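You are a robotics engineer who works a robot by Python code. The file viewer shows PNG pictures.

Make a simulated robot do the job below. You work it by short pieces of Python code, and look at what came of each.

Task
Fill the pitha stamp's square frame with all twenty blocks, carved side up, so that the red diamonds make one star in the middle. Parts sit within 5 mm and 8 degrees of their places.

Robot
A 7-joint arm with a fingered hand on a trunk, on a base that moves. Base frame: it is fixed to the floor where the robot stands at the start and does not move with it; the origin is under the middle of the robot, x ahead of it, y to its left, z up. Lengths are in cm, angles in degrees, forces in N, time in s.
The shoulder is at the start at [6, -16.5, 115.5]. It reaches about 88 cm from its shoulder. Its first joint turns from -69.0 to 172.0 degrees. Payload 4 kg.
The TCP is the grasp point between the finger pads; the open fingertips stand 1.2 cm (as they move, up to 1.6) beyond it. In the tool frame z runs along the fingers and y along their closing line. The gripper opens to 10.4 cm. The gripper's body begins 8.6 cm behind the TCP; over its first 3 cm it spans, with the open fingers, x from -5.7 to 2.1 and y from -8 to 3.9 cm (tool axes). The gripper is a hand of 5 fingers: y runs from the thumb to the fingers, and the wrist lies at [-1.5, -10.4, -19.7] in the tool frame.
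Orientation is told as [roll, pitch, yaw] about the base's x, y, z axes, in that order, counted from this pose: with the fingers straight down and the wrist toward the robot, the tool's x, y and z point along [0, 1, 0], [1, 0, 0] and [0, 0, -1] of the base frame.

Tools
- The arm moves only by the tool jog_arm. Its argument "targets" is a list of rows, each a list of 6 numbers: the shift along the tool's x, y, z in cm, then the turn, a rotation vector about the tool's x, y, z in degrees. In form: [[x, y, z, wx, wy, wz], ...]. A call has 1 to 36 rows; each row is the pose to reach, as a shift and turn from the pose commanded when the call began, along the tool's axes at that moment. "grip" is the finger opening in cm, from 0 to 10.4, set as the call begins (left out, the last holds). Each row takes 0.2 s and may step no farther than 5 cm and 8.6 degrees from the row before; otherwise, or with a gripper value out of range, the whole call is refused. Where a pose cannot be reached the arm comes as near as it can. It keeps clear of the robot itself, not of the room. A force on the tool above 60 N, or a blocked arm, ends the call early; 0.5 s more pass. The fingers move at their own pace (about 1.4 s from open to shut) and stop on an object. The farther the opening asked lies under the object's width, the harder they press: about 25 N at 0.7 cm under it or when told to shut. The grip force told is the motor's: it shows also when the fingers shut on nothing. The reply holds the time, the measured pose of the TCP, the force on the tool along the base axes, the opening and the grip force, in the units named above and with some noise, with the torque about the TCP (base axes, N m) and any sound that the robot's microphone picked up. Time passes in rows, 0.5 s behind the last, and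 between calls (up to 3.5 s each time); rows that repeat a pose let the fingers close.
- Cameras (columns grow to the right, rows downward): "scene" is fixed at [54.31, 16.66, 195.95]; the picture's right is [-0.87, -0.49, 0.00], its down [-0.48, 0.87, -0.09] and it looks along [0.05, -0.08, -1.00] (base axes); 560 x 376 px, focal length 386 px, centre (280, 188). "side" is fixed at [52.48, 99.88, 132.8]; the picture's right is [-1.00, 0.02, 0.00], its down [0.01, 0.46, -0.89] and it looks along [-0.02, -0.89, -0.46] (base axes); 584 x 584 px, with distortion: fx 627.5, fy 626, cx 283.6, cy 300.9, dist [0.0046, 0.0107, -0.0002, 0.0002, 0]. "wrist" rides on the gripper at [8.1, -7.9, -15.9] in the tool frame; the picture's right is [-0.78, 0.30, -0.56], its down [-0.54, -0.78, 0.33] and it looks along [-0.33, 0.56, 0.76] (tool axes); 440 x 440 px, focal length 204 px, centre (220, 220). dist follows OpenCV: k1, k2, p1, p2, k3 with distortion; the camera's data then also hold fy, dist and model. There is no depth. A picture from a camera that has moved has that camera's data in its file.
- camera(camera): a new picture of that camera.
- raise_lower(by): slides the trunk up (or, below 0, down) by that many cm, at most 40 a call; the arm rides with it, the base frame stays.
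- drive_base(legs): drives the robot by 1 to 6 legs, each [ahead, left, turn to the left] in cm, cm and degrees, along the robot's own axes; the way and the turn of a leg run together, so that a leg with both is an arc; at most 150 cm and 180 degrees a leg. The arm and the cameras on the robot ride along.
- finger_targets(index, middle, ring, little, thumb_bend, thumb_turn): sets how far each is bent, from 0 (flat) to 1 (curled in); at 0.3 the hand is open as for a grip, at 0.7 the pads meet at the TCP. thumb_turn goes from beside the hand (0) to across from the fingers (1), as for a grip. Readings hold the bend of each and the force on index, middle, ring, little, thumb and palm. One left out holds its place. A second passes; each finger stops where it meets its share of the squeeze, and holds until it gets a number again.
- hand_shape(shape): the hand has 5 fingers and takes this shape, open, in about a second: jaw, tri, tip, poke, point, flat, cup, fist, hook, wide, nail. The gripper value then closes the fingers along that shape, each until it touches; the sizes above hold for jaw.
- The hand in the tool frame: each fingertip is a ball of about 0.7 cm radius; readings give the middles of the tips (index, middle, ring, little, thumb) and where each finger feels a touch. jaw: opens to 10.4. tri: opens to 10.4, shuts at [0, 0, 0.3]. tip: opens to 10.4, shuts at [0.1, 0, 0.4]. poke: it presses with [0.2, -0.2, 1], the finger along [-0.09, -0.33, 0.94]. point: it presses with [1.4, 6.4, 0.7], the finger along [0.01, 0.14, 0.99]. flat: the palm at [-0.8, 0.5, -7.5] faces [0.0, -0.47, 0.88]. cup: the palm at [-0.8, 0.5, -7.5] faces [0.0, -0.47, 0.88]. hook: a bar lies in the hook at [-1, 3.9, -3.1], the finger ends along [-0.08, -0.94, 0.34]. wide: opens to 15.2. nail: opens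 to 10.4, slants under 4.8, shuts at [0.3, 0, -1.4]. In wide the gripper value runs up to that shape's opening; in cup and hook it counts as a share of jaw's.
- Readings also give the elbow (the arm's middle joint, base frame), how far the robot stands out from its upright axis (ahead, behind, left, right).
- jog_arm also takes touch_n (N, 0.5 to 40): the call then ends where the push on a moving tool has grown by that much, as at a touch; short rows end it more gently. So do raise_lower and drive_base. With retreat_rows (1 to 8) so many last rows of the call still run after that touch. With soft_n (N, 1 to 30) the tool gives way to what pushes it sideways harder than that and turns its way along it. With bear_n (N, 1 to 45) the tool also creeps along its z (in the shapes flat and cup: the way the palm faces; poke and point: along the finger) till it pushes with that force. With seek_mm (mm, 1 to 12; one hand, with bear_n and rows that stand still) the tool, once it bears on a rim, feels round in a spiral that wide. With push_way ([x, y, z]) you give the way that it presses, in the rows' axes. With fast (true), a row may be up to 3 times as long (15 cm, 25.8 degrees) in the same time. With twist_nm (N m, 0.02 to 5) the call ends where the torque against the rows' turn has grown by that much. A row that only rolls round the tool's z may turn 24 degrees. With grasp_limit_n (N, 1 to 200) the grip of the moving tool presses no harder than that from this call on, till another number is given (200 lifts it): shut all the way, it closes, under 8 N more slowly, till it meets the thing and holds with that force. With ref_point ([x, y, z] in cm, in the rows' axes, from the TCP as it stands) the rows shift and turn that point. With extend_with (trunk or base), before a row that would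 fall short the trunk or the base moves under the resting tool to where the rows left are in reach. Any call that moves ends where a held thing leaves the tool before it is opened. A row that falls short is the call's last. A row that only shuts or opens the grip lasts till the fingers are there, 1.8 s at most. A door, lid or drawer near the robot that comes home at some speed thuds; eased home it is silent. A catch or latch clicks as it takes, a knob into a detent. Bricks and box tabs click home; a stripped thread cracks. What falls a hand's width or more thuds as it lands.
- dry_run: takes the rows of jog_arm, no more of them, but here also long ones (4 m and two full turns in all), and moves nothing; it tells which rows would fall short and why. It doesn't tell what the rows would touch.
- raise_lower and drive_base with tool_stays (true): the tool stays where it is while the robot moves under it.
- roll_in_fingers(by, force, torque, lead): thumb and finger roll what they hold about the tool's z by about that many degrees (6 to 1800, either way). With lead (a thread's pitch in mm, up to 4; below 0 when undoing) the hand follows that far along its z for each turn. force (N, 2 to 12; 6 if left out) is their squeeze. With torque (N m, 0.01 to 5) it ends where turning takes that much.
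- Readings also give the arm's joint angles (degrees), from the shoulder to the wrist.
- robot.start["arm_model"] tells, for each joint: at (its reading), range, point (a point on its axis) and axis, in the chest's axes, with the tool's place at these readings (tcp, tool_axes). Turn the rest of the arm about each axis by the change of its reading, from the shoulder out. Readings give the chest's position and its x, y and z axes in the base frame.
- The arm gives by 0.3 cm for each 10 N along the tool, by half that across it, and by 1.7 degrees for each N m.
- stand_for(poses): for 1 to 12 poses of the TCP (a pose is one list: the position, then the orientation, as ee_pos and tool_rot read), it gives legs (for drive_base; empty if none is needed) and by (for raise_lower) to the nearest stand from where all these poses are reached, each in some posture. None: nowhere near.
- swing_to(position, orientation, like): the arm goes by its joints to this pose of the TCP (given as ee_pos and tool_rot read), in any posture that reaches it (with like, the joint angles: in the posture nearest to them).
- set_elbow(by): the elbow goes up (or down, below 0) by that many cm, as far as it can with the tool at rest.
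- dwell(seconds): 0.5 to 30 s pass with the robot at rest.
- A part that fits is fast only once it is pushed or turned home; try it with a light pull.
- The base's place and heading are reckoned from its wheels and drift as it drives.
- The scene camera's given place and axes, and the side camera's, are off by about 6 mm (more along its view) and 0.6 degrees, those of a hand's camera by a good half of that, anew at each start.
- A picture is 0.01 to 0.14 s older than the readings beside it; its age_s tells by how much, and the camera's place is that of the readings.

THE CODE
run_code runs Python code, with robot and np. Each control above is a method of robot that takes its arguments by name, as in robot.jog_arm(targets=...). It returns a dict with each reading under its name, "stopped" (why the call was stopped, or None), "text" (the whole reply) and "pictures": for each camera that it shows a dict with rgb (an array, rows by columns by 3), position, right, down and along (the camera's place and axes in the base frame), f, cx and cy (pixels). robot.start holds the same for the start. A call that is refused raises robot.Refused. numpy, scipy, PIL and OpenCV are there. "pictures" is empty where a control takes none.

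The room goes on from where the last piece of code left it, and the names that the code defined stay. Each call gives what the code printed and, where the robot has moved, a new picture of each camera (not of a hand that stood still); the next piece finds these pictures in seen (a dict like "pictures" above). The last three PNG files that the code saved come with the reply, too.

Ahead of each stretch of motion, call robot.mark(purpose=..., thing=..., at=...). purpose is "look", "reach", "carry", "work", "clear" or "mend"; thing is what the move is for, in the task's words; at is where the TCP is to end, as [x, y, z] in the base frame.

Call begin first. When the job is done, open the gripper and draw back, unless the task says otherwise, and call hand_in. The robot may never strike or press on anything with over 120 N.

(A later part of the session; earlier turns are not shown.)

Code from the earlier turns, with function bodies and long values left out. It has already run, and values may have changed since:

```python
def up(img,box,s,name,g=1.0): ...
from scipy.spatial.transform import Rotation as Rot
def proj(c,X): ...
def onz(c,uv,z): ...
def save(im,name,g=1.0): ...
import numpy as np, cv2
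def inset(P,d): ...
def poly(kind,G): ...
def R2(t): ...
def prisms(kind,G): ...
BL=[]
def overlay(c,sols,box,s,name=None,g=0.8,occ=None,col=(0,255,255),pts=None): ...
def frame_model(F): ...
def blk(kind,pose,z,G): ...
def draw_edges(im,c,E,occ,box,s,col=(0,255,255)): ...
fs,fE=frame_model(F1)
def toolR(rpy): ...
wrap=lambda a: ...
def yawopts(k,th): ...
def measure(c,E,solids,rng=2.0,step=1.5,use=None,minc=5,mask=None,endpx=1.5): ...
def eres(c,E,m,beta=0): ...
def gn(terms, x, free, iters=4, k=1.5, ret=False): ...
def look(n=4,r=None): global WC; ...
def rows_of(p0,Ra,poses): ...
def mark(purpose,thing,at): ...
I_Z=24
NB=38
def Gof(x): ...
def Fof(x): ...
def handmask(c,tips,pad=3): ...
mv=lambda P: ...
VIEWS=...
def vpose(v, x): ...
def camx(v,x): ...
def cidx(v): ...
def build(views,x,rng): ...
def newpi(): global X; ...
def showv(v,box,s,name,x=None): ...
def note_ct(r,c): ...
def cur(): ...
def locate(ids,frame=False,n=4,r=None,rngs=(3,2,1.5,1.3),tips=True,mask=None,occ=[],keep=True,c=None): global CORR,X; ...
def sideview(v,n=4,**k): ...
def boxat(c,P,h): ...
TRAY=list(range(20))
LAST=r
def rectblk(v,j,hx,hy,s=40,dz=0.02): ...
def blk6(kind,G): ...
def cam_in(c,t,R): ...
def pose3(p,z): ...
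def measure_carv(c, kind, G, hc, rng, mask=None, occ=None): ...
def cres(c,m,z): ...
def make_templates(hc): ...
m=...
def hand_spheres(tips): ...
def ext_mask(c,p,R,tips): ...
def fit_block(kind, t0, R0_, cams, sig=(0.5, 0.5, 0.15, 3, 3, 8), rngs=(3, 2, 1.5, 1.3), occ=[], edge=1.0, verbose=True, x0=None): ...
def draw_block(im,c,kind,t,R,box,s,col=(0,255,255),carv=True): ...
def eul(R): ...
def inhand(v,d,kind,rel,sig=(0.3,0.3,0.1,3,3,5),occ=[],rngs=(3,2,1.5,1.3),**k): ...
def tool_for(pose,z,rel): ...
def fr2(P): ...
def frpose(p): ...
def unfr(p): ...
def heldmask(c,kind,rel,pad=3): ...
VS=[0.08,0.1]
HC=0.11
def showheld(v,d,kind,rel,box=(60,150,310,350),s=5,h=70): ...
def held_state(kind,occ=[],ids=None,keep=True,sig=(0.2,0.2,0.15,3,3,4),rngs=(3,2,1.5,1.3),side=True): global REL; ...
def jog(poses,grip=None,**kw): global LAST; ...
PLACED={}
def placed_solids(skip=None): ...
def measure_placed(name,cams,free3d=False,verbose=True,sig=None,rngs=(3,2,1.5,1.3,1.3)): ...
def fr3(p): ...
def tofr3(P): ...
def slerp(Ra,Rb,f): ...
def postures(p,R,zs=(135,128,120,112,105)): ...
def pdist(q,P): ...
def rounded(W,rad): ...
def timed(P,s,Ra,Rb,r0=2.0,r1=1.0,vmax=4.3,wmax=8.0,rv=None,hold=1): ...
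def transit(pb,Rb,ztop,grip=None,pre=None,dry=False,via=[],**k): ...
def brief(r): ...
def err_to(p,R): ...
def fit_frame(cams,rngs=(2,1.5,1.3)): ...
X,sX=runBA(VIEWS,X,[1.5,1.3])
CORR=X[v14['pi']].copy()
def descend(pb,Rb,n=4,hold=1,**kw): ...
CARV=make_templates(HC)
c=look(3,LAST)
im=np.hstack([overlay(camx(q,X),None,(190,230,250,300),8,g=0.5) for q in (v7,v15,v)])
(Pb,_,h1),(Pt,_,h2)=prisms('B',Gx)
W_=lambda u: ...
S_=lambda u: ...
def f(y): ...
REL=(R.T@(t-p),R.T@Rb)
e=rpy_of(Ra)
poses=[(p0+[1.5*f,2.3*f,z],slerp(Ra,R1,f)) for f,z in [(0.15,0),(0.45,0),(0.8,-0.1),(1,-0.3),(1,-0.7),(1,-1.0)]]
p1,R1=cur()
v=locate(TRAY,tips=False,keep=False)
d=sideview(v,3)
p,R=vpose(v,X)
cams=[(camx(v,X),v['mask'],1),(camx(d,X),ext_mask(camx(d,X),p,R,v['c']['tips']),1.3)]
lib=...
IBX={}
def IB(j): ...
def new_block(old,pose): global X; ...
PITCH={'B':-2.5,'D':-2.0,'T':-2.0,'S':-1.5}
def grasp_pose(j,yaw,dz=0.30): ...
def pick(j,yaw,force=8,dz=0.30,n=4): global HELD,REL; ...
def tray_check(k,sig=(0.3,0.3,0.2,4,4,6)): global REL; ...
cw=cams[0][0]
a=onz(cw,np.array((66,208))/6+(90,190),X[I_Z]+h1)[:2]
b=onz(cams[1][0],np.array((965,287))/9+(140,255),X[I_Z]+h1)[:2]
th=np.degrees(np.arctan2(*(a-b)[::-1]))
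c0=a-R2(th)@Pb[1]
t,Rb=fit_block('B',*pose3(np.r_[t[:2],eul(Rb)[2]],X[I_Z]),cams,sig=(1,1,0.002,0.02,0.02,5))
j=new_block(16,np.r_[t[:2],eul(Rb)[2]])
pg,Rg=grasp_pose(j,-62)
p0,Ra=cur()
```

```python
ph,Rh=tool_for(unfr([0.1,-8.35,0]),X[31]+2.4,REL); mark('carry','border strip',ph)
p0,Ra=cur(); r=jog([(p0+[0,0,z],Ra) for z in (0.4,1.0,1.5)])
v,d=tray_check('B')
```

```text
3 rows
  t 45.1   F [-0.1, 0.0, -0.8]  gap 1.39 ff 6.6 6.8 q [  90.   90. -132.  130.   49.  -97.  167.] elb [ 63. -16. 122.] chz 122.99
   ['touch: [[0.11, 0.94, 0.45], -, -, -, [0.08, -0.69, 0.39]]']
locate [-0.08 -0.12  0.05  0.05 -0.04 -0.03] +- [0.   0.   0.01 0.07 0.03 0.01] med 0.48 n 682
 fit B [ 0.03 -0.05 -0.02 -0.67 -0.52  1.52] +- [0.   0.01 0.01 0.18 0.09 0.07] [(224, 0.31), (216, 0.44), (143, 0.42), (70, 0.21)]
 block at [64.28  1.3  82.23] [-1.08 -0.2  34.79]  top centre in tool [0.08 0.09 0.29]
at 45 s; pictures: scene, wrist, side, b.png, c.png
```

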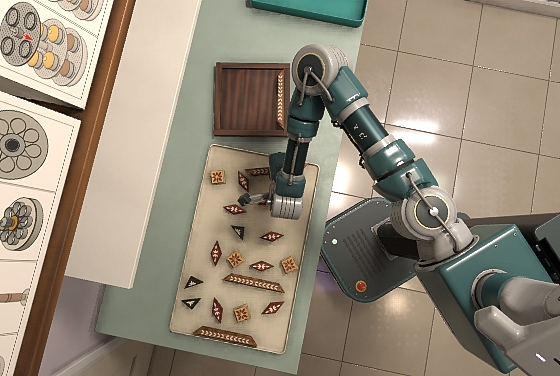

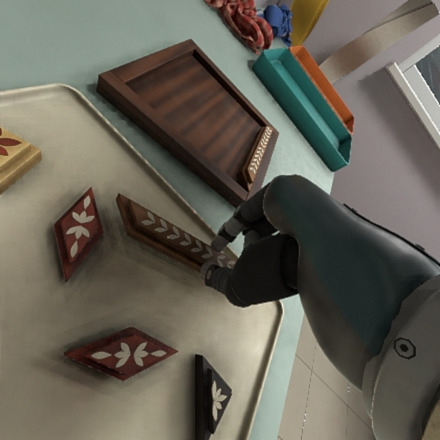

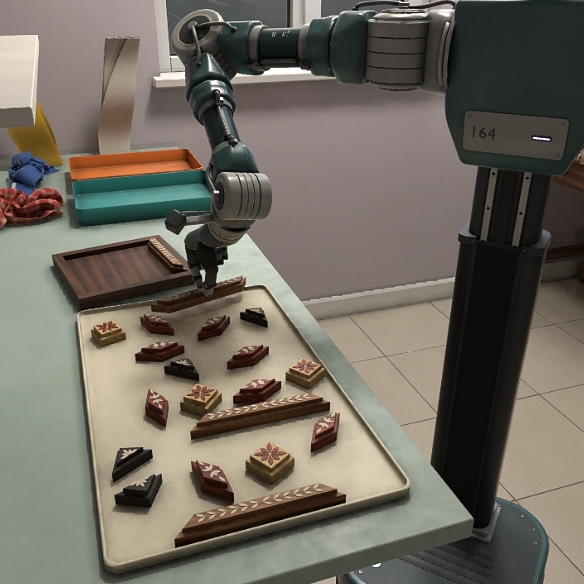

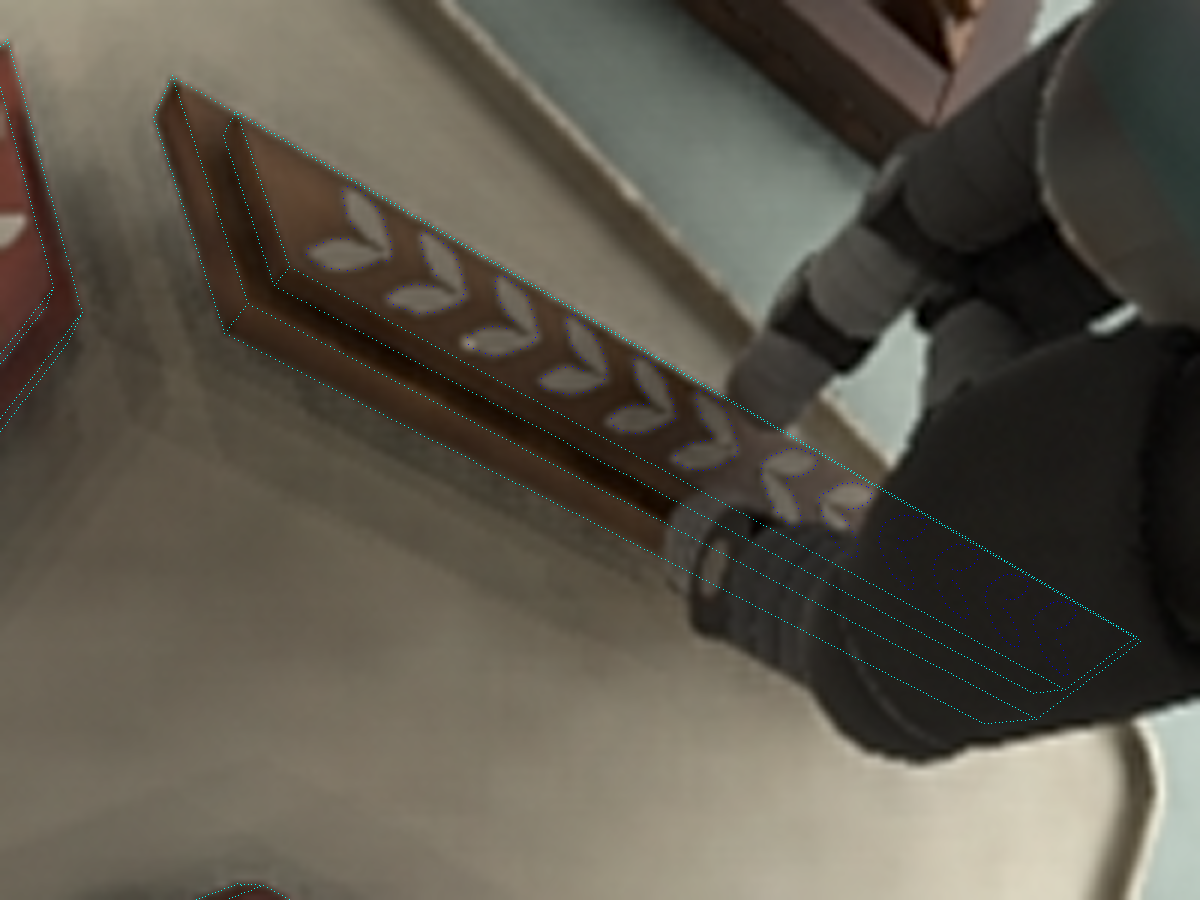

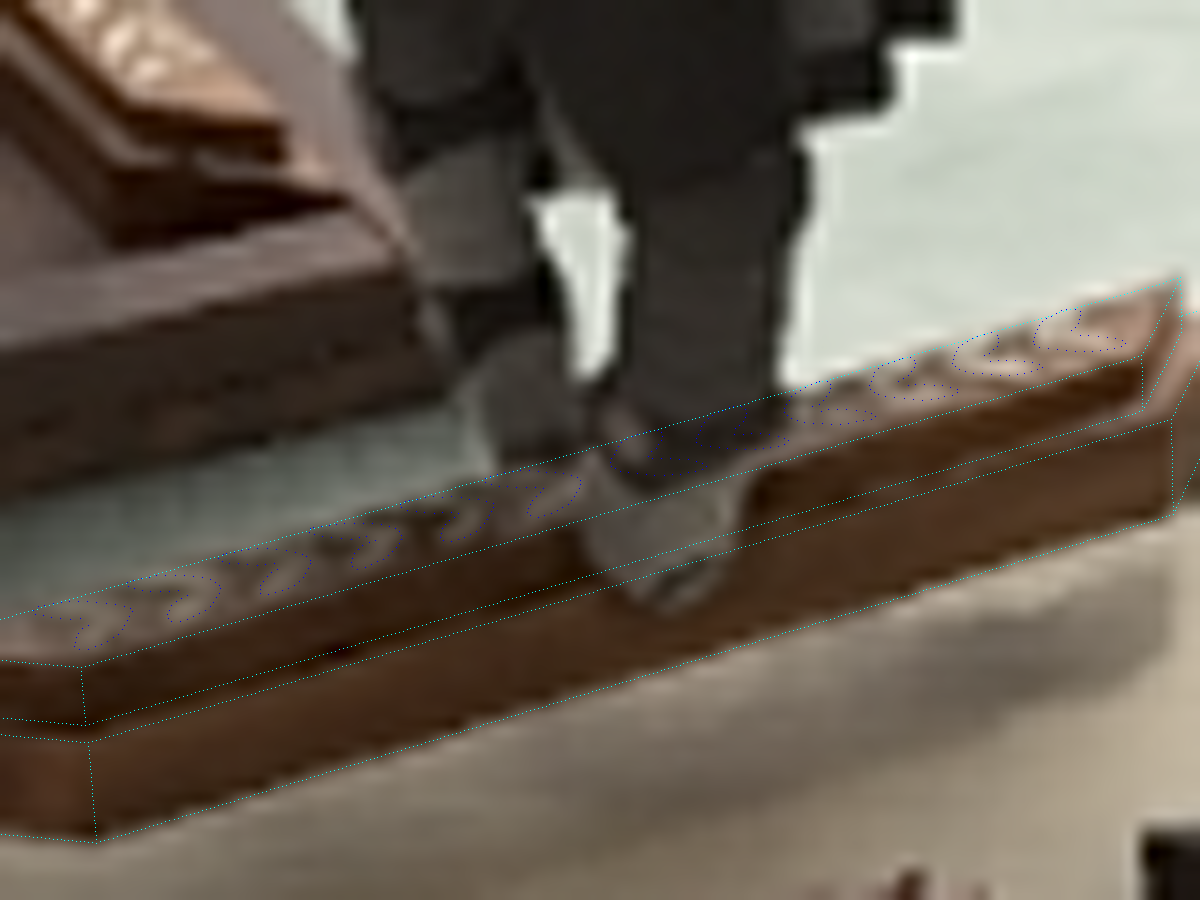

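```python
lib=r'''
def bpoly(k,p): return prisms(k,Gof(X))[0][0]@R2(p[2]).T+p[:2]
def sep(P,Q):
    best=-1e9
    for A,B in ((P,Q),(Q,P)):
        E=np.roll(A,-1,0)-A; N=np.stack([E[:,1],-E[:,0]],1); N/=np.linalg.norm(N,axis=1)[:,None]
        best=max(best,((B@N.T)-(N*A).sum(1)).min(0).max())
    return best
def gaps(k,p,others=None,lim=0.8):
    P=bpoly(k,np.array(p,float)); i=X[29]; o={'wN':i-P[:,0].max(),'wS':i+P[:,0].min(),'wW':i-P[:,1].max(),'wE':i+P[:,1].min()}
    for n,(kk,q) in (PLACED if others is None else others).items(): o[n]=sep(P,bpoly(kk,q))
    return {n:round(float(g),3) for n,g in o.items() if g<lim}
def best_entry(k,p,cap=0.3,w=0.03):
    from scipy.optimize import minimize
    names=list(gaps(k,p)); 
    def f(y):
        P=bpoly(k,np.r_[y,p[2]]); i=X[29]; g=[i-P[:,0].max(),i+P[:,0].min(),i-P[:,1].max(),i+P[:,1].min()]+[sep(P,bpoly(*PLACED[n])) for n in names if n in PLACED]
        return np.sum(np.exp(-np.array(g)/0.05))*0.05*np.exp(cap/0.05)*0.02+w*np.sum((y-p[:2])**2)
    o=minimize(f,np.array(p[:2],float)+0.01,method='Nelder-Mead',options=dict(initial_simplex=np.array(p[:2])+np.array([[0,0],[0.08,0],[0,0.08]]),xatol=2e-3,fatol=1e-7)); return np.r_[o.x,p[2]]
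def survey(v,d,held=None,names=None,upd=0.5,verbose=True):
    # re-measure the placed blocks that this view shows
    p,R=vpose(v,X); cams=[(camx(v,X),v['mask'],1)]
    if d is not None:
        c=camx(d,X); m=ext_mask(c,p,R,v['c']['tips']).astype(np.uint8)
        if held is not None:
            P=np.vstack([np.c_[Q,np.full(len(Q),z)] for Q,z0,z1 in prisms(held,Gof(X)) for z in (z0,z1)])
            u=proj(c,(P@REL[1].T+REL[0])@R.T+p); cv2.fillConvexPoly(m,cv2.convexHull(np.round(u).astype(np.int32)),1); m=cv2.dilate(m,np.ones((3,3),np.uint8))
        cams.append((c,m>0,1.5))
    out={}
    for n in (PLACED if names is None else names):
        k,q0=PLACED[n]; P=CARV[k][0]; t,Rb=pose3(unfr(q0),X[31]); u=proj(cams[0][0],np.c_[P,np.full(len(P),2.1)]@Rb.T+t)
        ok=(u>4).all(1)&(u<436).all(1); ok[ok]&=~v['mask'][u[ok,1].astype(int),u[ok,0].astype(int)]
        if ok.mean()<(0.25 if k=='B' else 0.5): continue
        q,_,_=measure_placed(n,cams,verbose=False,sig=(0.15,0.15,0.003,0.03,0.03,2),rngs=(2,1.5,1.3)); out[n]=q-q0
        PLACED[n][1]=q0+upd*(q-q0)
    if verbose: print(' survey',{n:list(np.round(q,2).tolist()) for n,q in out.items()})
    return out
def held_state(kind,keep=False,sig=(0.2,0.2,0.15,3,3,4),rngs=(3,2,1.5,1.3),names=None,show=True):
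    global REL,HP
    occ=placed_solids(); c=look(4,LAST); v=locate(TRAY,frame=True,c=c,mask=heldmask(c,kind,REL),tips=False,rngs=rngs,occ=occ,keep=keep)
    d=sideview(v,3); vv=dict(v,mask=handmask(c,c['tips']))
    REL=inhand(vv,d,kind,REL,sig=sig,occ=occ+frame_model(Fof(X))[0][1:],rngs=(3,2,1.5,1.3,1.3))
    survey(v,d,kind,names)
    p,R=vpose(v,X); t=p+R@REL[0]; e=eul(R@REL[1]); HP=frpose(np.r_[t[:2],e[2]])
    print(' IN FRAME',HP,'above floor %.2f'%(t[2]-X[31]),'tilt',e[:2],gaps(kind,HP))
    if show: showframe(v,d,kind)
    return v,d
def showframe(v,d,kind=None,box=None,s=None):
    p,R=vpose(v,X); c=camx(v,X)
    if box is None: box,s=((30,130,310,350),5) if kind in ('B',None) else ((120,180,300,340),7)
    def dr(c,box,s):
        im=overlay(c,None,box,s,g=0.65); fs,fE=frame_model(Fof(X)); ps=placed_solids(); draw_edges(im,c,fE,fs+ps,box,s,(0,255,0))
        for n,(k,q) in PLACED.items(): draw_edges(im,c,blk(k,unfr(q),X[31],Gof(X))[1],fs+ps,box,s,(255,255,0))
        if kind: draw_block(im,c,kind,p+R@REL[0],R@REL[1],box,s)
        return im
    save(dr(c,box,s),'b.png')
    if d is not None: save(dr(camx(d,X),(45,215,205,310),8),'c.png')
'''
open('lib25.py','w').write(lib); exec(lib)
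ent=best_entry('B',np.array([0,-8.4,0.])); print(ent,gaps('B',ent))
ph,Rh=tool_for(unfr(ent),X[31]+2.3,REL); mark('carry','border strip',ph)
r=transit(ph,Rh,88.3,r0=1)
v17,d17=held_state('B',keep=True,rngs=(4,3,2,1.5,1.3))
```

```text
[ 0.05 -8.34  0.  ] {'wN': 0.125, 'wS': 0.222, 'wE': 0.132, 'BS': 0.115}
12 rows
  t 48.5   F [0.9, -0.1, -0.6]  gap 1.35 ff 6.4 6.6 q [  84.  111. -118.   87.   53.  -68.  116.] elb [ 55. -25. 123.] chz 122.79
   ['touch: [[0.08, 0.9, 0.29], -, -, -, [0.11, -0.76, 0.34]]']
locate [-0.16 -0.03  0.17  0.4  -0.81  0.04] +- [0.02 0.01 0.01 0.07 0.06 0.03] med 0.73 n 331
 fit B [ 0.01 -0.02 -0.13  0.77 -0.04 -2.92] +- [0.   0.01 0.01 0.23 0.1  0.08] [(177, 0.49), (209, 0.46), (142, 0.67), (13, 0.33)]
 block at [ 85.32 -21.61  83.57] [ 1.11 -0.91 25.41]  top centre in tool [0.1  0.11 0.42]
 survey {'BS': [-0.04, 0.14, -0.03]}
 IN FRAME [-0.08 -8.18 -2.97] above floor 2.31 tilt [ 1.11 -0.91] {'wN': 0.322, 'wS': 0.05, 'wE': -0.204, 'BS': -0.399}
at 49 s; pictures: scene, wrist, side, b.png, c.png
```

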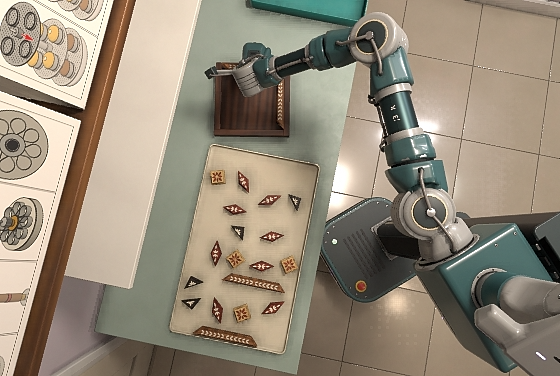

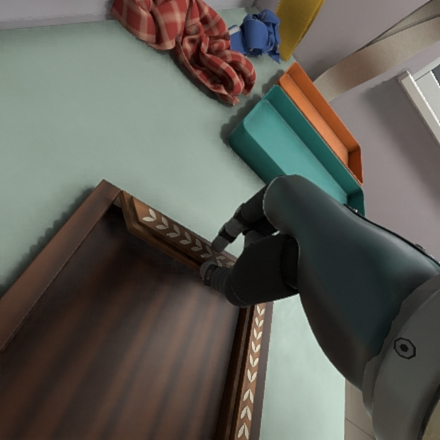

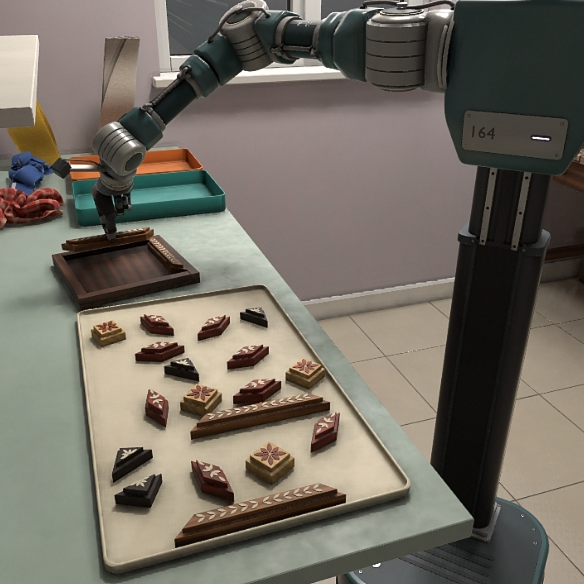

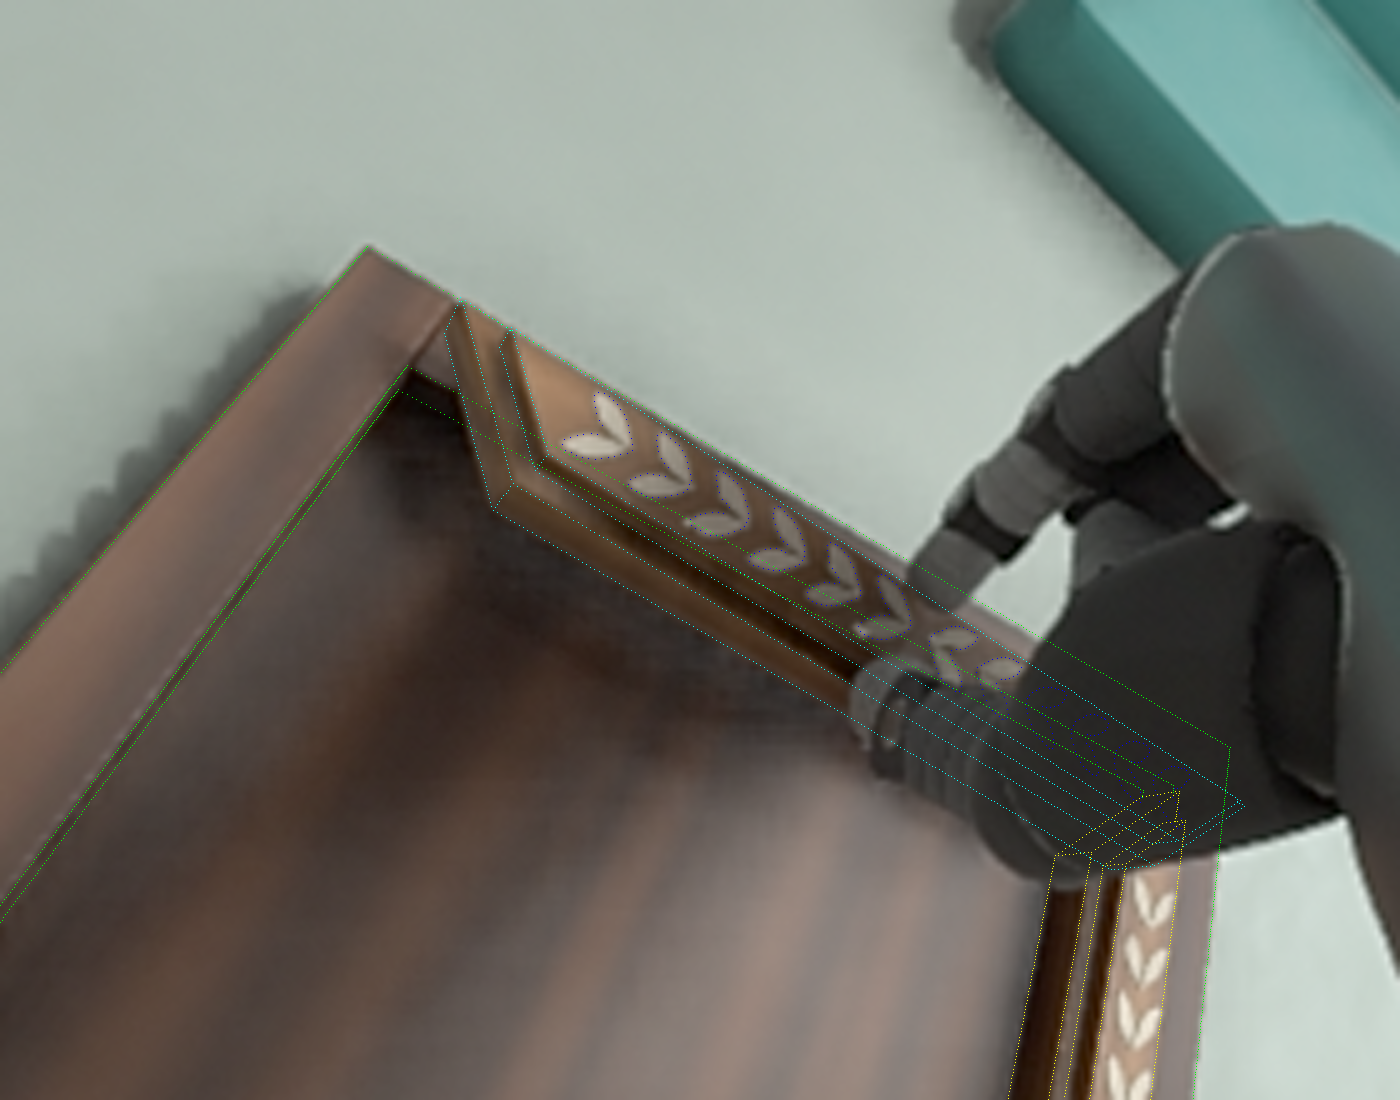

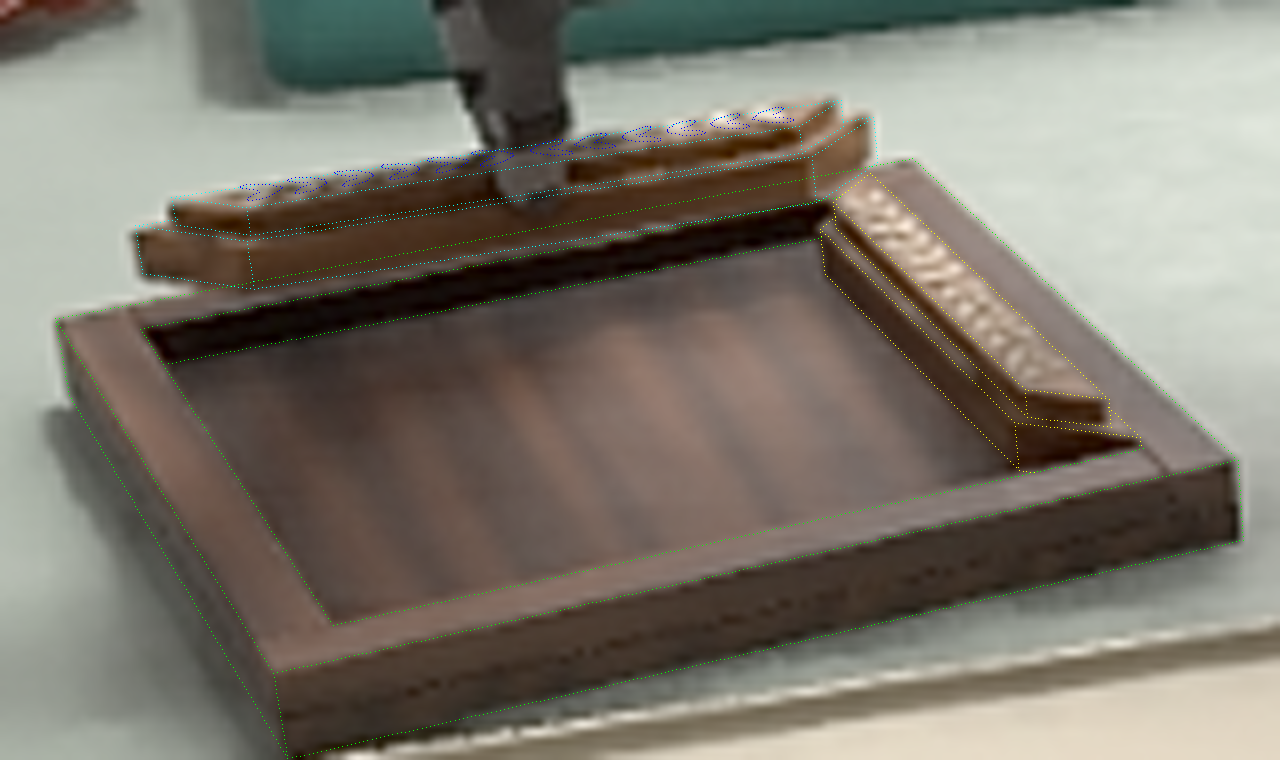

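```python
PLACED['BS'][1]=np.array([-8.46,-0.08,-89.91]); VIEWS.remove(v17)
lib=r'''
def placed_terms(v,x,rng,wt=1.0):
    T=[]; G=Gof(x); c=camx(v,x); fs=frame_model(Fof(x))[0][1:]; sg=max(0.15*rng,0.25)/wt; I=v['pi']
    for n,(k,q) in PLACED.items():
        pose=unfr(q); t,R=pose3(pose,x[31]); cl=cam_in(c,t,R)
        oc=[((P-t[:2])@R2(pose[2]),z0-t[2],z1-t[2]) for P,z0,z1 in placed_solids(n)+fs if pdist(np.zeros(2),(P-t[:2]))<11]
        m=measure_carv(cl,k,G,HC,min(rng,2.2),v['mask'],oc)
        if m is not None: T.append(((lambda y,m=m,t=t,R=R: cres(cam_in(camx(v,y),t,R),m,G['h2']+HC)/sg),I,True))
    return T
def locate(ids,frame=False,n=4,r=None,rngs=(3,2,1.5,1.3),tips=True,mask=None,occ=[],keep=True,c=None,pw=0.6,prior=(0.05,0.025),quiet=False):
    global X,CORR,VS
    r=LAST if r is None else r
    c=look(n,r) if c is None else c
    m=handmask(c,c['tips'])
    if mask is not None: m=m|mask
    v=dict(kind='w',c=c,ids=list(ids),frame=frame,mask=m,pi=newpi(),occ=occ); old=VS; VS=list(prior)
    for rng in rngs:
        T=(placed_terms(v,X,rng,pw) if frame and pw>0 else [])+build([v],X,rng); X,s,rr=gn(T,X,v['pi'],iters=2,ret=True)
    VS=old; a=np.abs(np.concatenate(rr[:-2])); CORR=X[v['pi']].copy()
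    if not quiet: print('  locate',CORR,'+-',s,'med %.2f n %d'%(np.median(a),len(a)))
    if tips: v['tips']=c['tips']
    if keep: VIEWS.append(v)
    return v
'''
open('lib26.py','w').write(lib); exec(lib)
c=v17['c']
for pw,pr in [(0,(0.05,0.025)),(0,(0.05,0.01)),(0.6,(0.05,0.025)),(0.6,(0.1,0.1)),(2,(0.05,0.025))]:
    v=locate(TRAY,frame=True,c=c,mask=heldmask(c,'B',REL),tips=False,occ=placed_solids(),keep=False,pw=pw,prior=pr,rngs=(4,3,2,1.5,1.3))
    vv=dict(v,mask=handmask(c,c['tips'])); a=inhand(vv,None,'B',REL,sig=(0.3,0.3,0.3,3,3,4),rngs=(3,2,1.5,1.3,1.3)); p,R=vpose(v,X); print(tofr3(p+R@a[0]))
    a=inhand(vv,d17,'B',a,rngs=(2,1.5,1.3,1.3));  print(tofr3(p+R@a[0]))
v=locate(TRAY,frame=True,c=c,mask=heldmask(c,'B',REL),tips=False,occ=placed_solids(),keep=False,rngs=(4,3,2,1.5,1.3))
im=showv(v,(0,160,300,440),4,None); cw=camx(v,X); fs,fE=frame_model(Fof(X)); m=measure(cw,fE,fs+placed_solids(),1.5,mask=v['mask'],step=3)
rs=eres(cw,fE,m)/m['w']
for e in np.unique(m['ei']): s=m['ei']==e; print(e,s.sum(),np.round(np.median(rs[s]),2),np.round(rs[s].std(),2),np.round(m['w'][s].mean(),2))
for u,w in zip((m['uv']-(0,160))*4,m['w']): cv2.circle(im,(int(u[0]),int(u[1])),2,(255,int(255*(1-w)),0),-1)
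save(im,'a.png')
```

```text
Traceback (most recent call last):
  File "code50", line 2, in <module>
    PLACED['BS'][1]=np.array([-8.46,-0.08,-89.91]); VIEWS.remove(v17)
                                                    ~~~~~~~~~~~~^^^^^
ValueError: The truth value of an array with more than one element is ambiguous. Use a.any() or a.all()
at 49 s; pictures: none, as the robot has not moved
```

```python
VIEWS[:]=[v for v in VIEWS if v is not v17]
lib=r'''
def placed_terms(v,x,rng,wt=1.0):
    T=[]; G=Gof(x); c=camx(v,x); fs=frame_model(Fof(x))[0][1:]; sg=max(0.15*rng,0.25)/wt; I=v['pi']
    for n,(k,q) in PLACED.items():
        pose=unfr(q); t,R=pose3(pose,x[31]); cl=cam_in(c,t,R)
        m=measure_carv(cl,k,G,HC,min(rng,2.2),v['mask'],None)
        if m is not None: T.append(((lambda y,m=m,t=t,R=R: cres(cam_in(camx(v,y),t,R),m,G['h2']+HC)/sg),I,True))
    return T
def locate(ids,frame=False,n=4,r=None,rngs=(3,2,1.5,1.3),tips=True,mask=None,occ=[],keep=True,c=None,pw=0.6,prior=(0.05,0.025),quiet=False):
    global X,CORR,VS
    r=LAST if r is None else r
    c=look(n,r) if c is None else c
    m=handmask(c,c['tips'])
    if mask is not None: m=m|mask
    v=dict(kind='w',c=c,ids=list(ids),frame=frame,mask=m,pi=newpi(),occ=occ); old=VS; VS=list(prior)
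    for rng in rngs:
        T=(placed_terms(v,X,rng,pw) if frame and pw>0 else [])+build([v],X,rng); X,s,rr=gn(T,X,v['pi'],iters=2,ret=True)
    VS=old; a=np.abs(np.concatenate(rr[:-2])); CORR=X[v['pi']].copy()
    if not quiet: print('  locate',CORR,'+-',s,'med %.2f n %d'%(np.median(a),len(a)))
    if tips: v['tips']=c['tips']
    if keep: VIEWS.append(v)
    return v
'''
open('lib26.py','w').write(lib); exec(lib)
c=v17['c']
for pw,pr in [(0,(0.05,0.025)),(0,(0.05,0.01)),(0.6,(0.05,0.025)),(0.6,(0.1,0.1)),(2,(0.05,0.025))]:
    v=locate(TRAY,frame=True,c=c,mask=heldmask(c,'B',REL),tips=False,occ=placed_solids(),keep=False,pw=pw,prior=pr,rngs=(4,3,2,1.5,1.3))
    vv=dict(v,mask=handmask(c,c['tips'])); a=inhand(vv,None,'B',REL,sig=(0.3,0.3,0.3,3,3,4),rngs=(3,2,1.5,1.3,1.3),verbose=False); p,R=vpose(v,X); print(tofr3(p+R@a[0]))
    a=inhand(vv,d17,'B',a,rngs=(2,1.5,1.3,1.3),verbose=False);  print(tofr3(p+R@a[0]))
v=locate(TRAY,frame=True,c=c,mask=heldmask(c,'B',REL),tips=False,occ=placed_solids(),keep=False,rngs=(4,3,2,1.5,1.3))
im=showv(v,(0,160,300,440),4,None); cw=camx(v,X); fs,fE=frame_model(Fof(X)); m=measure(cw,fE,fs+placed_solids(),1.5,mask=v['mask'],step=3)
rs=eres(cw,fE,m)/m['w']
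for e in np.unique(m['ei']): s=m['ei']==e; print(e,s.sum(),np.round(np.median(rs[s]),2),np.round(rs[s].std(),2),np.round(m['w'][s].mean(),2))
for u,w in zip((m['uv']-(0,160))*4,m['w']): cv2.circle(im,(int(u[0]),int(u[1])),2,(255,int(255*(1-w)),0),-1)
save(im,'a.png')
```

```text
locate [ 0.   -0.09  0.06  0.02 -0.05 -0.  ] +- [0.01 0.01 0.01 0.02 0.02 0.02] med 0.92 n 333
 block at [ 85.48 -21.64  83.52] [ 0.62 -0.72 25.63]  top centre in tool [0.12 0.07 0.35]
[ 0.04 -8.29  2.27]
 block at [ 85.47 -21.64  83.52] [ 0.74 -0.57 25.56]  top centre in tool [0.12 0.07 0.35]
[ 0.04 -8.29  2.27]
  locate [ 0.01 -0.09  0.06  0.   -0.01 -0.  ] +- [0.01 0.01 0.   0.01 0.01 0.01] med 0.88 n 330
 block at [ 85.49 -21.65  83.52] [ 0.62 -0.67 25.63]  top centre in tool [0.12 0.07 0.35]
[ 0.05 -8.3   2.26]
 block at [ 85.48 -21.65  83.52] [ 0.71 -0.57 25.58]  top centre in tool [0.12 0.07 0.35]
[ 0.04 -8.29  2.26]
  locate [ 0.01 -0.1   0.06  0.03 -0.04  0.01] +- [0.   0.   0.   0.02 0.02 0.02] med 0.38 n 608
 block at [ 85.49 -21.65  83.52] [ 0.63 -0.71 25.64]  top centre in tool [0.12 0.07 0.35]
[ 0.04 -8.3   2.27]
 block at [ 85.48 -21.65  83.52] [ 0.74 -0.58 25.58]  top centre in tool [0.12 0.07 0.35]
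[ 0.04 -8.3   2.26]
  locate [-0.04 -0.1   0.09  0.18 -0.38  0.14] +- [0.01 0.01 0.01 0.06 0.04 0.02] med 0.47 n 605
 block at [ 85.45 -21.65  83.55] [ 0.62 -1.09 25.77]  top centre in tool [0.12 0.07 0.35]
[ 0.02 -8.28  2.29]
 block at [ 85.44 -21.66  83.52] [ 0.85 -0.71 25.62]  top centre in tool [0.11 0.08 0.37]
[-0.   -8.29  2.27]
  locate [ 0.01 -0.1   0.06  0.05 -0.03  0.03] +- [0.   0.   0.   0.02 0.02 0.02] med 0.72 n 607
 block at [ 85.49 -21.65  83.52] [ 0.65 -0.71 25.65]  top centre in tool [0.12 0.07 0.35]
[ 0.05 -8.3   2.26]
 block at [ 85.48 -21.65  83.51] [ 0.75 -0.59 25.6 ]  top centre in tool [0.12 0.07 0.35]
[ 0.04 -8.3   2.26]
  locate [ 0.01 -0.1   0.06  0.03 -0.04  0.01] +- [0.   0.   0.   0.02 0.02 0.02] med 0.38 n 608
0 112 0.14 0.31 0.91
2 46 -0.07 0.16 1.0
3 4 0.05 0.05 1.0
4 97 -0.79 0.23 0.53
7 1 -0.34 0.0 1.0
8 73 -0.37 0.3 0.23
at 49 s; pictures: a.png
```

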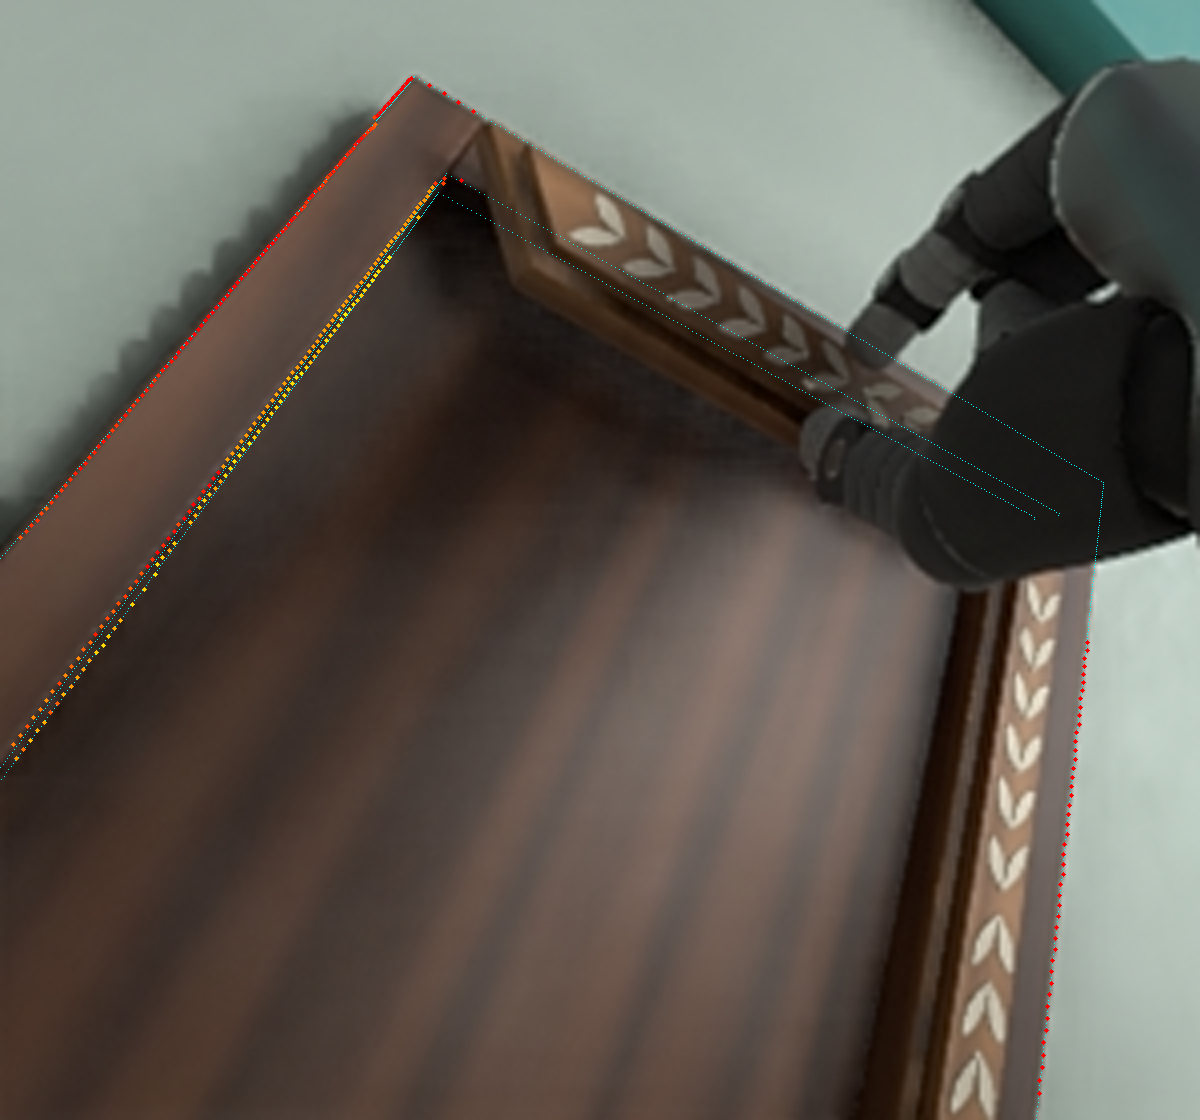

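```python
src=open('lib11.py').read().replace("m=measure(c,fE,fs+v.get('occ',[]),rg,mask=v.get('mask'),step=3)","m=measure(c,fE,fs+v.get('occ',[]),rg,mask=v.get('mask'),step=3)\n            if m is not None and v['kind']=='w': m['w']=m['w']*np.where((m['ei']>=4)&(m['ei']<12),0.35,1)")
open('lib11.py','w').write(src); exec(src); VS=[0.08,0.06]
v17,d17=held_state('B',keep=True,show=False)
ent=best_entry('B',np.array([0,-8.4,0.])); print(ent,gaps('B',ent))
p1,R1=tool_for(unfr(ent),X[31]+1.55,REL)
r=descend(p1,R1,n=4)
v18,d18=held_state('B')
```

```text
locate [ 0.02 -0.1   0.06  0.02 -0.   -0.03] +- [0.   0.   0.   0.02 0.02 0.02] med 0.28 n 599
 fit B [ 0.02  0.03  0.05 -0.34 -0.62  0.25] +- [0.   0.01 0.01 0.21 0.09 0.07] [(180, 0.52), (209, 0.37), (145, 0.58), (14, 0.32)]
 block at [ 85.49 -21.66  83.51] [ 0.77 -0.64 25.58]  top centre in tool [0.12 0.08 0.36]
 survey {'BS': [0.02, 0.01, -0.07]}
 IN FRAME [ 0.05 -8.31 -2.81] above floor 2.25 tilt [ 0.77 -0.64] {'wN': 0.193, 'wS': 0.176, 'wE': -0.3, 'BS': -0.27}
[ 0.05 -8.34  0.  ] {'wN': 0.123, 'wS': 0.223, 'wE': 0.13, 'BS': 0.113}
5 rows
  t 49.6   F [0.2, -0.2, -0.6]  gap 1.35 ff 6.4 6.5 q [  83.  111. -119.   87.   51.  -66.  116.] elb [ 55. -25. 123.] chz 122.79
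   ['touch: [[0.17, 0.88, 0.31], -, -, -, [0.15, -0.63, 0.3]]']
  locate [ 0.02 -0.1   0.04  0.03  0.02  0.01] +- [0.   0.   0.   0.02 0.02 0.02] med 0.29 n 648
 fit B [-0.01 -0.   -0.01  0.09  0.23 -0.12] +- [0.   0.01 0.01 0.19 0.09 0.07] [(182, 0.34), (210, 0.36), (142, 0.5), (18, 0.44)]
 block at [ 85.59 -21.55  82.85] [ 0.15  0.18 28.26]  top centre in tool [0.11 0.08 0.37]
 survey {'BS': [0.02, 0.01, -0.09]}
 IN FRAME [ 0.19 -8.27 -0.13] above floor 1.59 tilt [0.15 0.18] {'wN': -0.012, 'wS': 0.358, 'wE': 0.18, 'BS': 0.145}
at 50 s; pictures: scene, wrist, side, b.png, c.png
```

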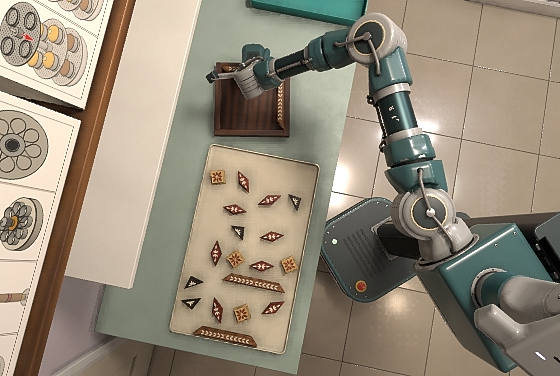

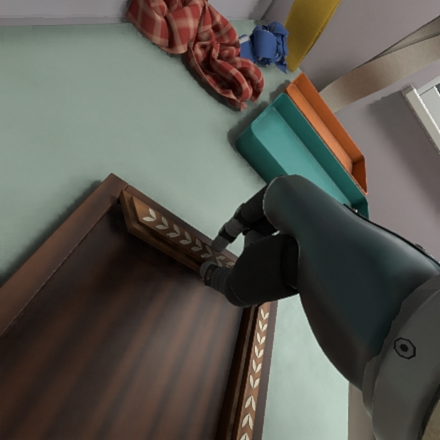

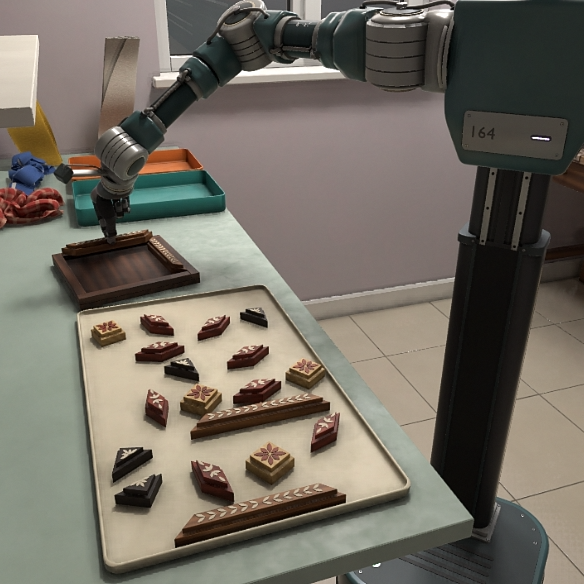

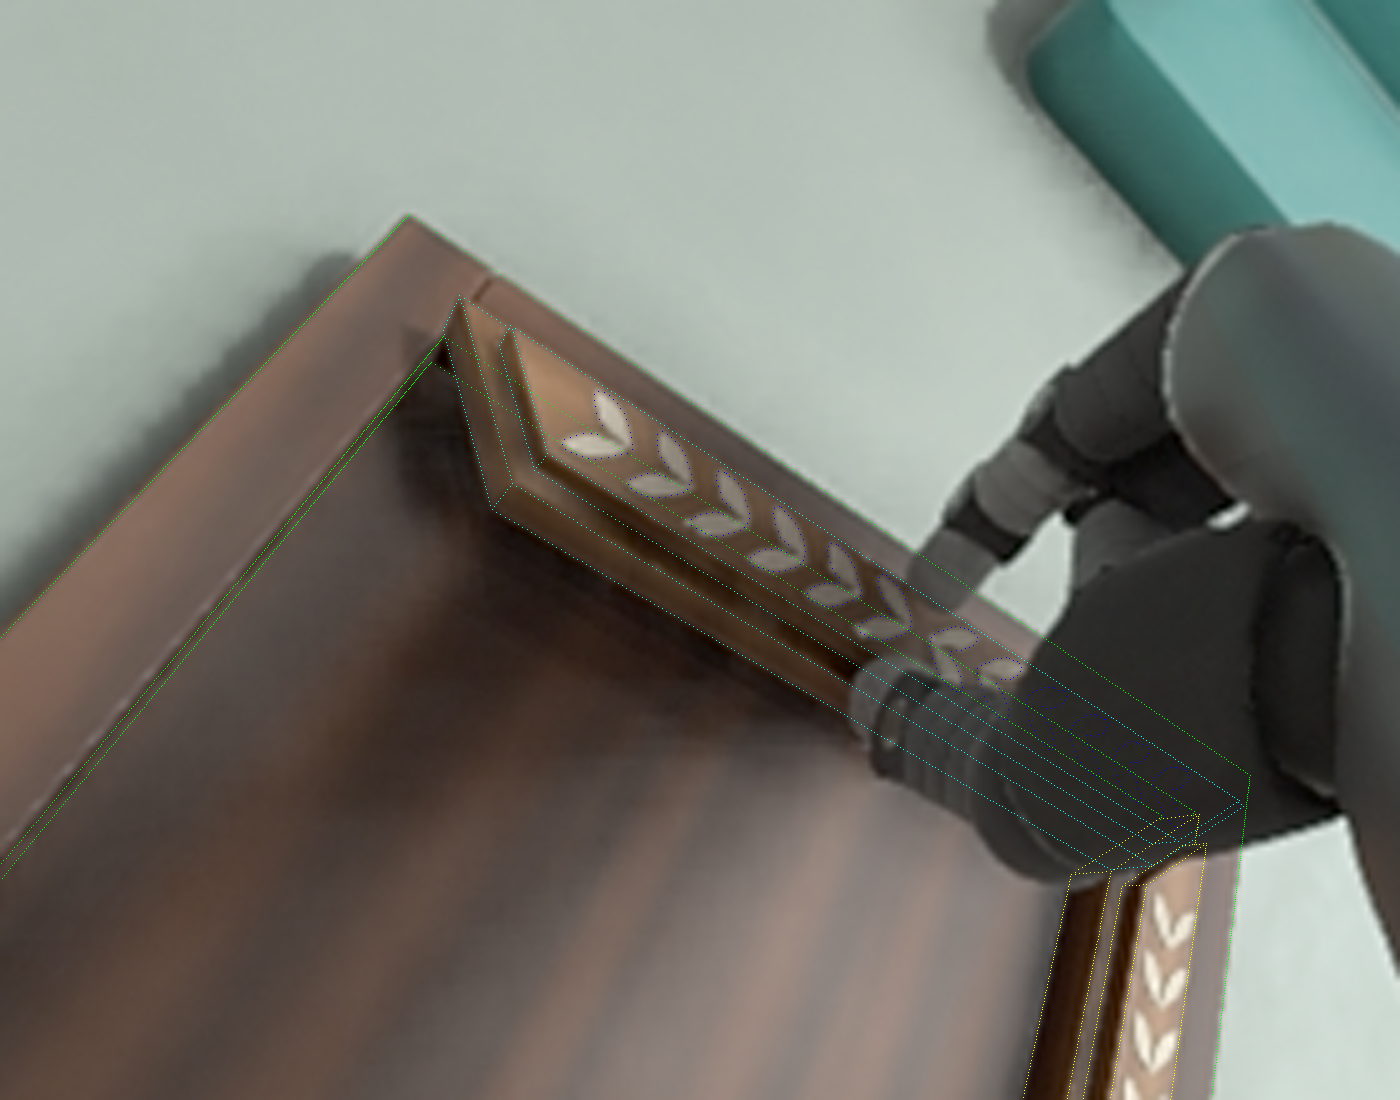

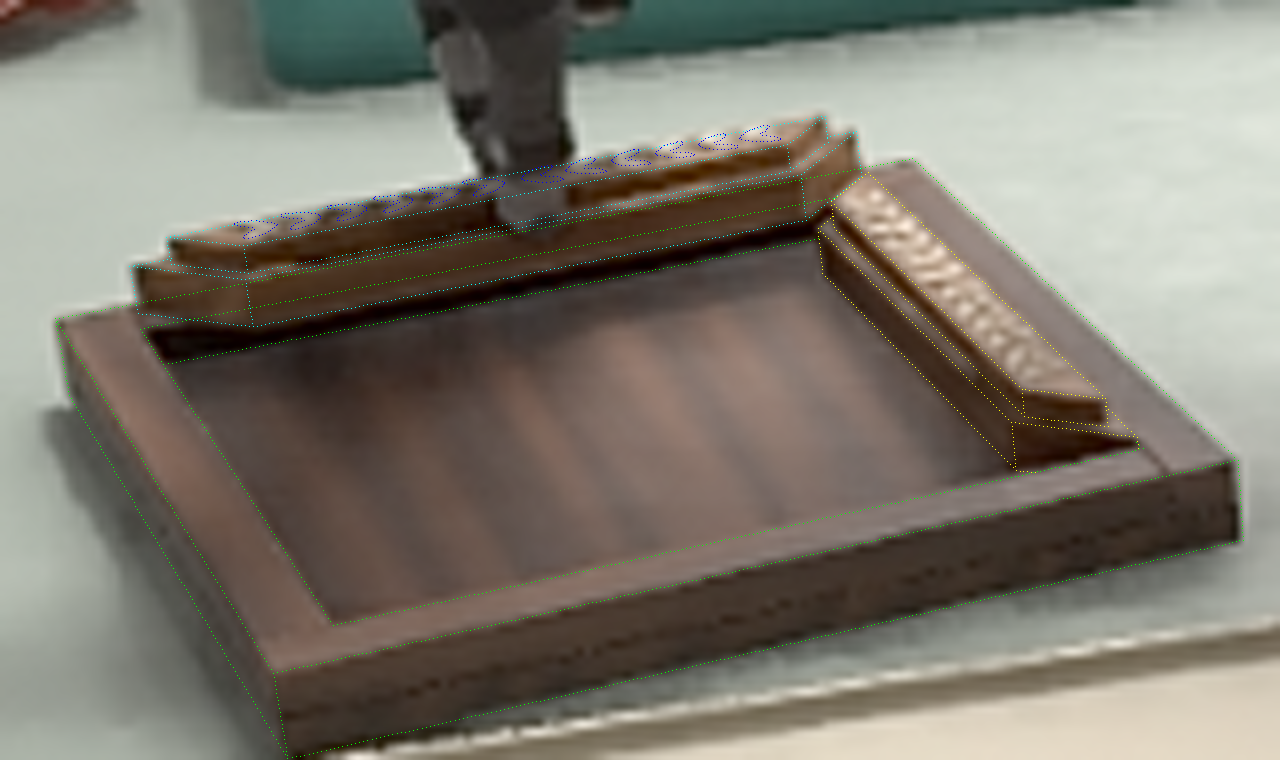

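```python
lib=r'''
def shift_to(fp,z,fr=(0.6,1,1),yawtol=0.5,zs=None,**kw):
    # move the held block to this frame pose; the hand turns only if the block's yaw is off
    p0,Ra=cur(); t=p0+Ra@REL[0]; yaw=eul(Ra@REL[1])[2]; tgt=unfr(fp); dy=wrap(tgt[2]-yaw)
    Rb=Rot.from_euler('z',dy if abs(dy)>yawtol else 0,degrees=True).as_matrix()@Ra
    pb=np.r_[tgt[:2],X[31]+z]-Rb@REL[0]; zs=fr if zs is None else zs
    return jog([(np.r_[p0[:2]+(pb-p0)[:2]*f,p0[2]+(pb-p0)[2]*g],slerp(Ra,Rb,f)) for f,g in zip(fr,zs)],**kw)
'''
open('lib27.py','w').write(lib); exec(lib)
ent=best_entry('B',np.array([0,-8.4,0.]))
shift_to(ent,1.42); v,d=held_state('B',show=False)
if min(gaps('B',HP).values())>0.05:
    shift_to(ent,0.5,fr=(0.6,1,1,1),zs=(0.25,0.6,1,1),touch_n=3); v,d=held_state('B')
```

```text
3 rows
  t 50.3   F [-0.6, 0.7, -1.6]  gap 1.35 ff 6.3 6.6 q [  83.  111. -120.   87.   51.  -66.  116.] elb [ 55. -25. 123.] chz 122.79
   ['touch: [[0.09, 0.98, 0.37], -, -, -, [0.07, -0.74, 0.28]]']
  locate [-0.03 -0.18  0.    0.01  0.01 -0.01] +- [0.   0.   0.   0.02 0.02 0.02] med 0.35 n 636
 fit B [ 0.   -0.    0.    0.03  0.14 -0.05] +- [0.   0.01 0.01 0.2  0.1  0.07] [(180, 0.35), (209, 0.38), (139, 0.49), (15, 0.19)]
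 block at [ 85.47 -21.74  82.65] [ 0.24  0.19 28.22]  top centre in tool [0.11 0.08 0.36]
 survey {'BS': [0.01, 0.01, 0.02]}
 IN FRAME [-0.01 -8.37 -0.17] above floor 1.39 tilt [0.24 0.19] {'wN': 0.183, 'wS': 0.163, 'wE': 0.069, 'BS': 0.074}
4 rows
  t 51.5   F [-1.0, 0.8, -0.8]  gap 1.35 ff 6.2 7.1 q [  83.  110. -122.   85.   52.  -64.  117.] elb [ 56. -24. 123.] chz 122.79
   ['touch: [[0.12, 0.9, 0.31], -, -, -, [0.12, -0.7, 0.26]]']
  locate [ 0.   -0.09  0.05  0.02 -0.01 -0.03] +- [0.   0.   0.   0.02 0.02 0.02] med 0.40 n 676
 fit B [-0.01  0.01  0.01  0.26 -0.58  0.25] +- [0.   0.01 0.01 0.22 0.1  0.08] [(176, 0.32), (209, 0.37), (131, 0.5), (16, 0.41)]
 block at [ 85.61 -21.74  81.75] [ 0.48 -0.35 28.46]  top centre in tool [0.1  0.07 0.35]
 survey {'BS': [0.01, 0.0, -0.04]}
 IN FRAME [ 0.11 -8.44  0.07] above floor 0.49 tilt [ 0.48 -0.35] {'wN': 0.061, 'wS': 0.285, 'wE': 0.016, 'BS': 0.234}
at 51 s; pictures: scene, wrist, side, b.png, c.png
```

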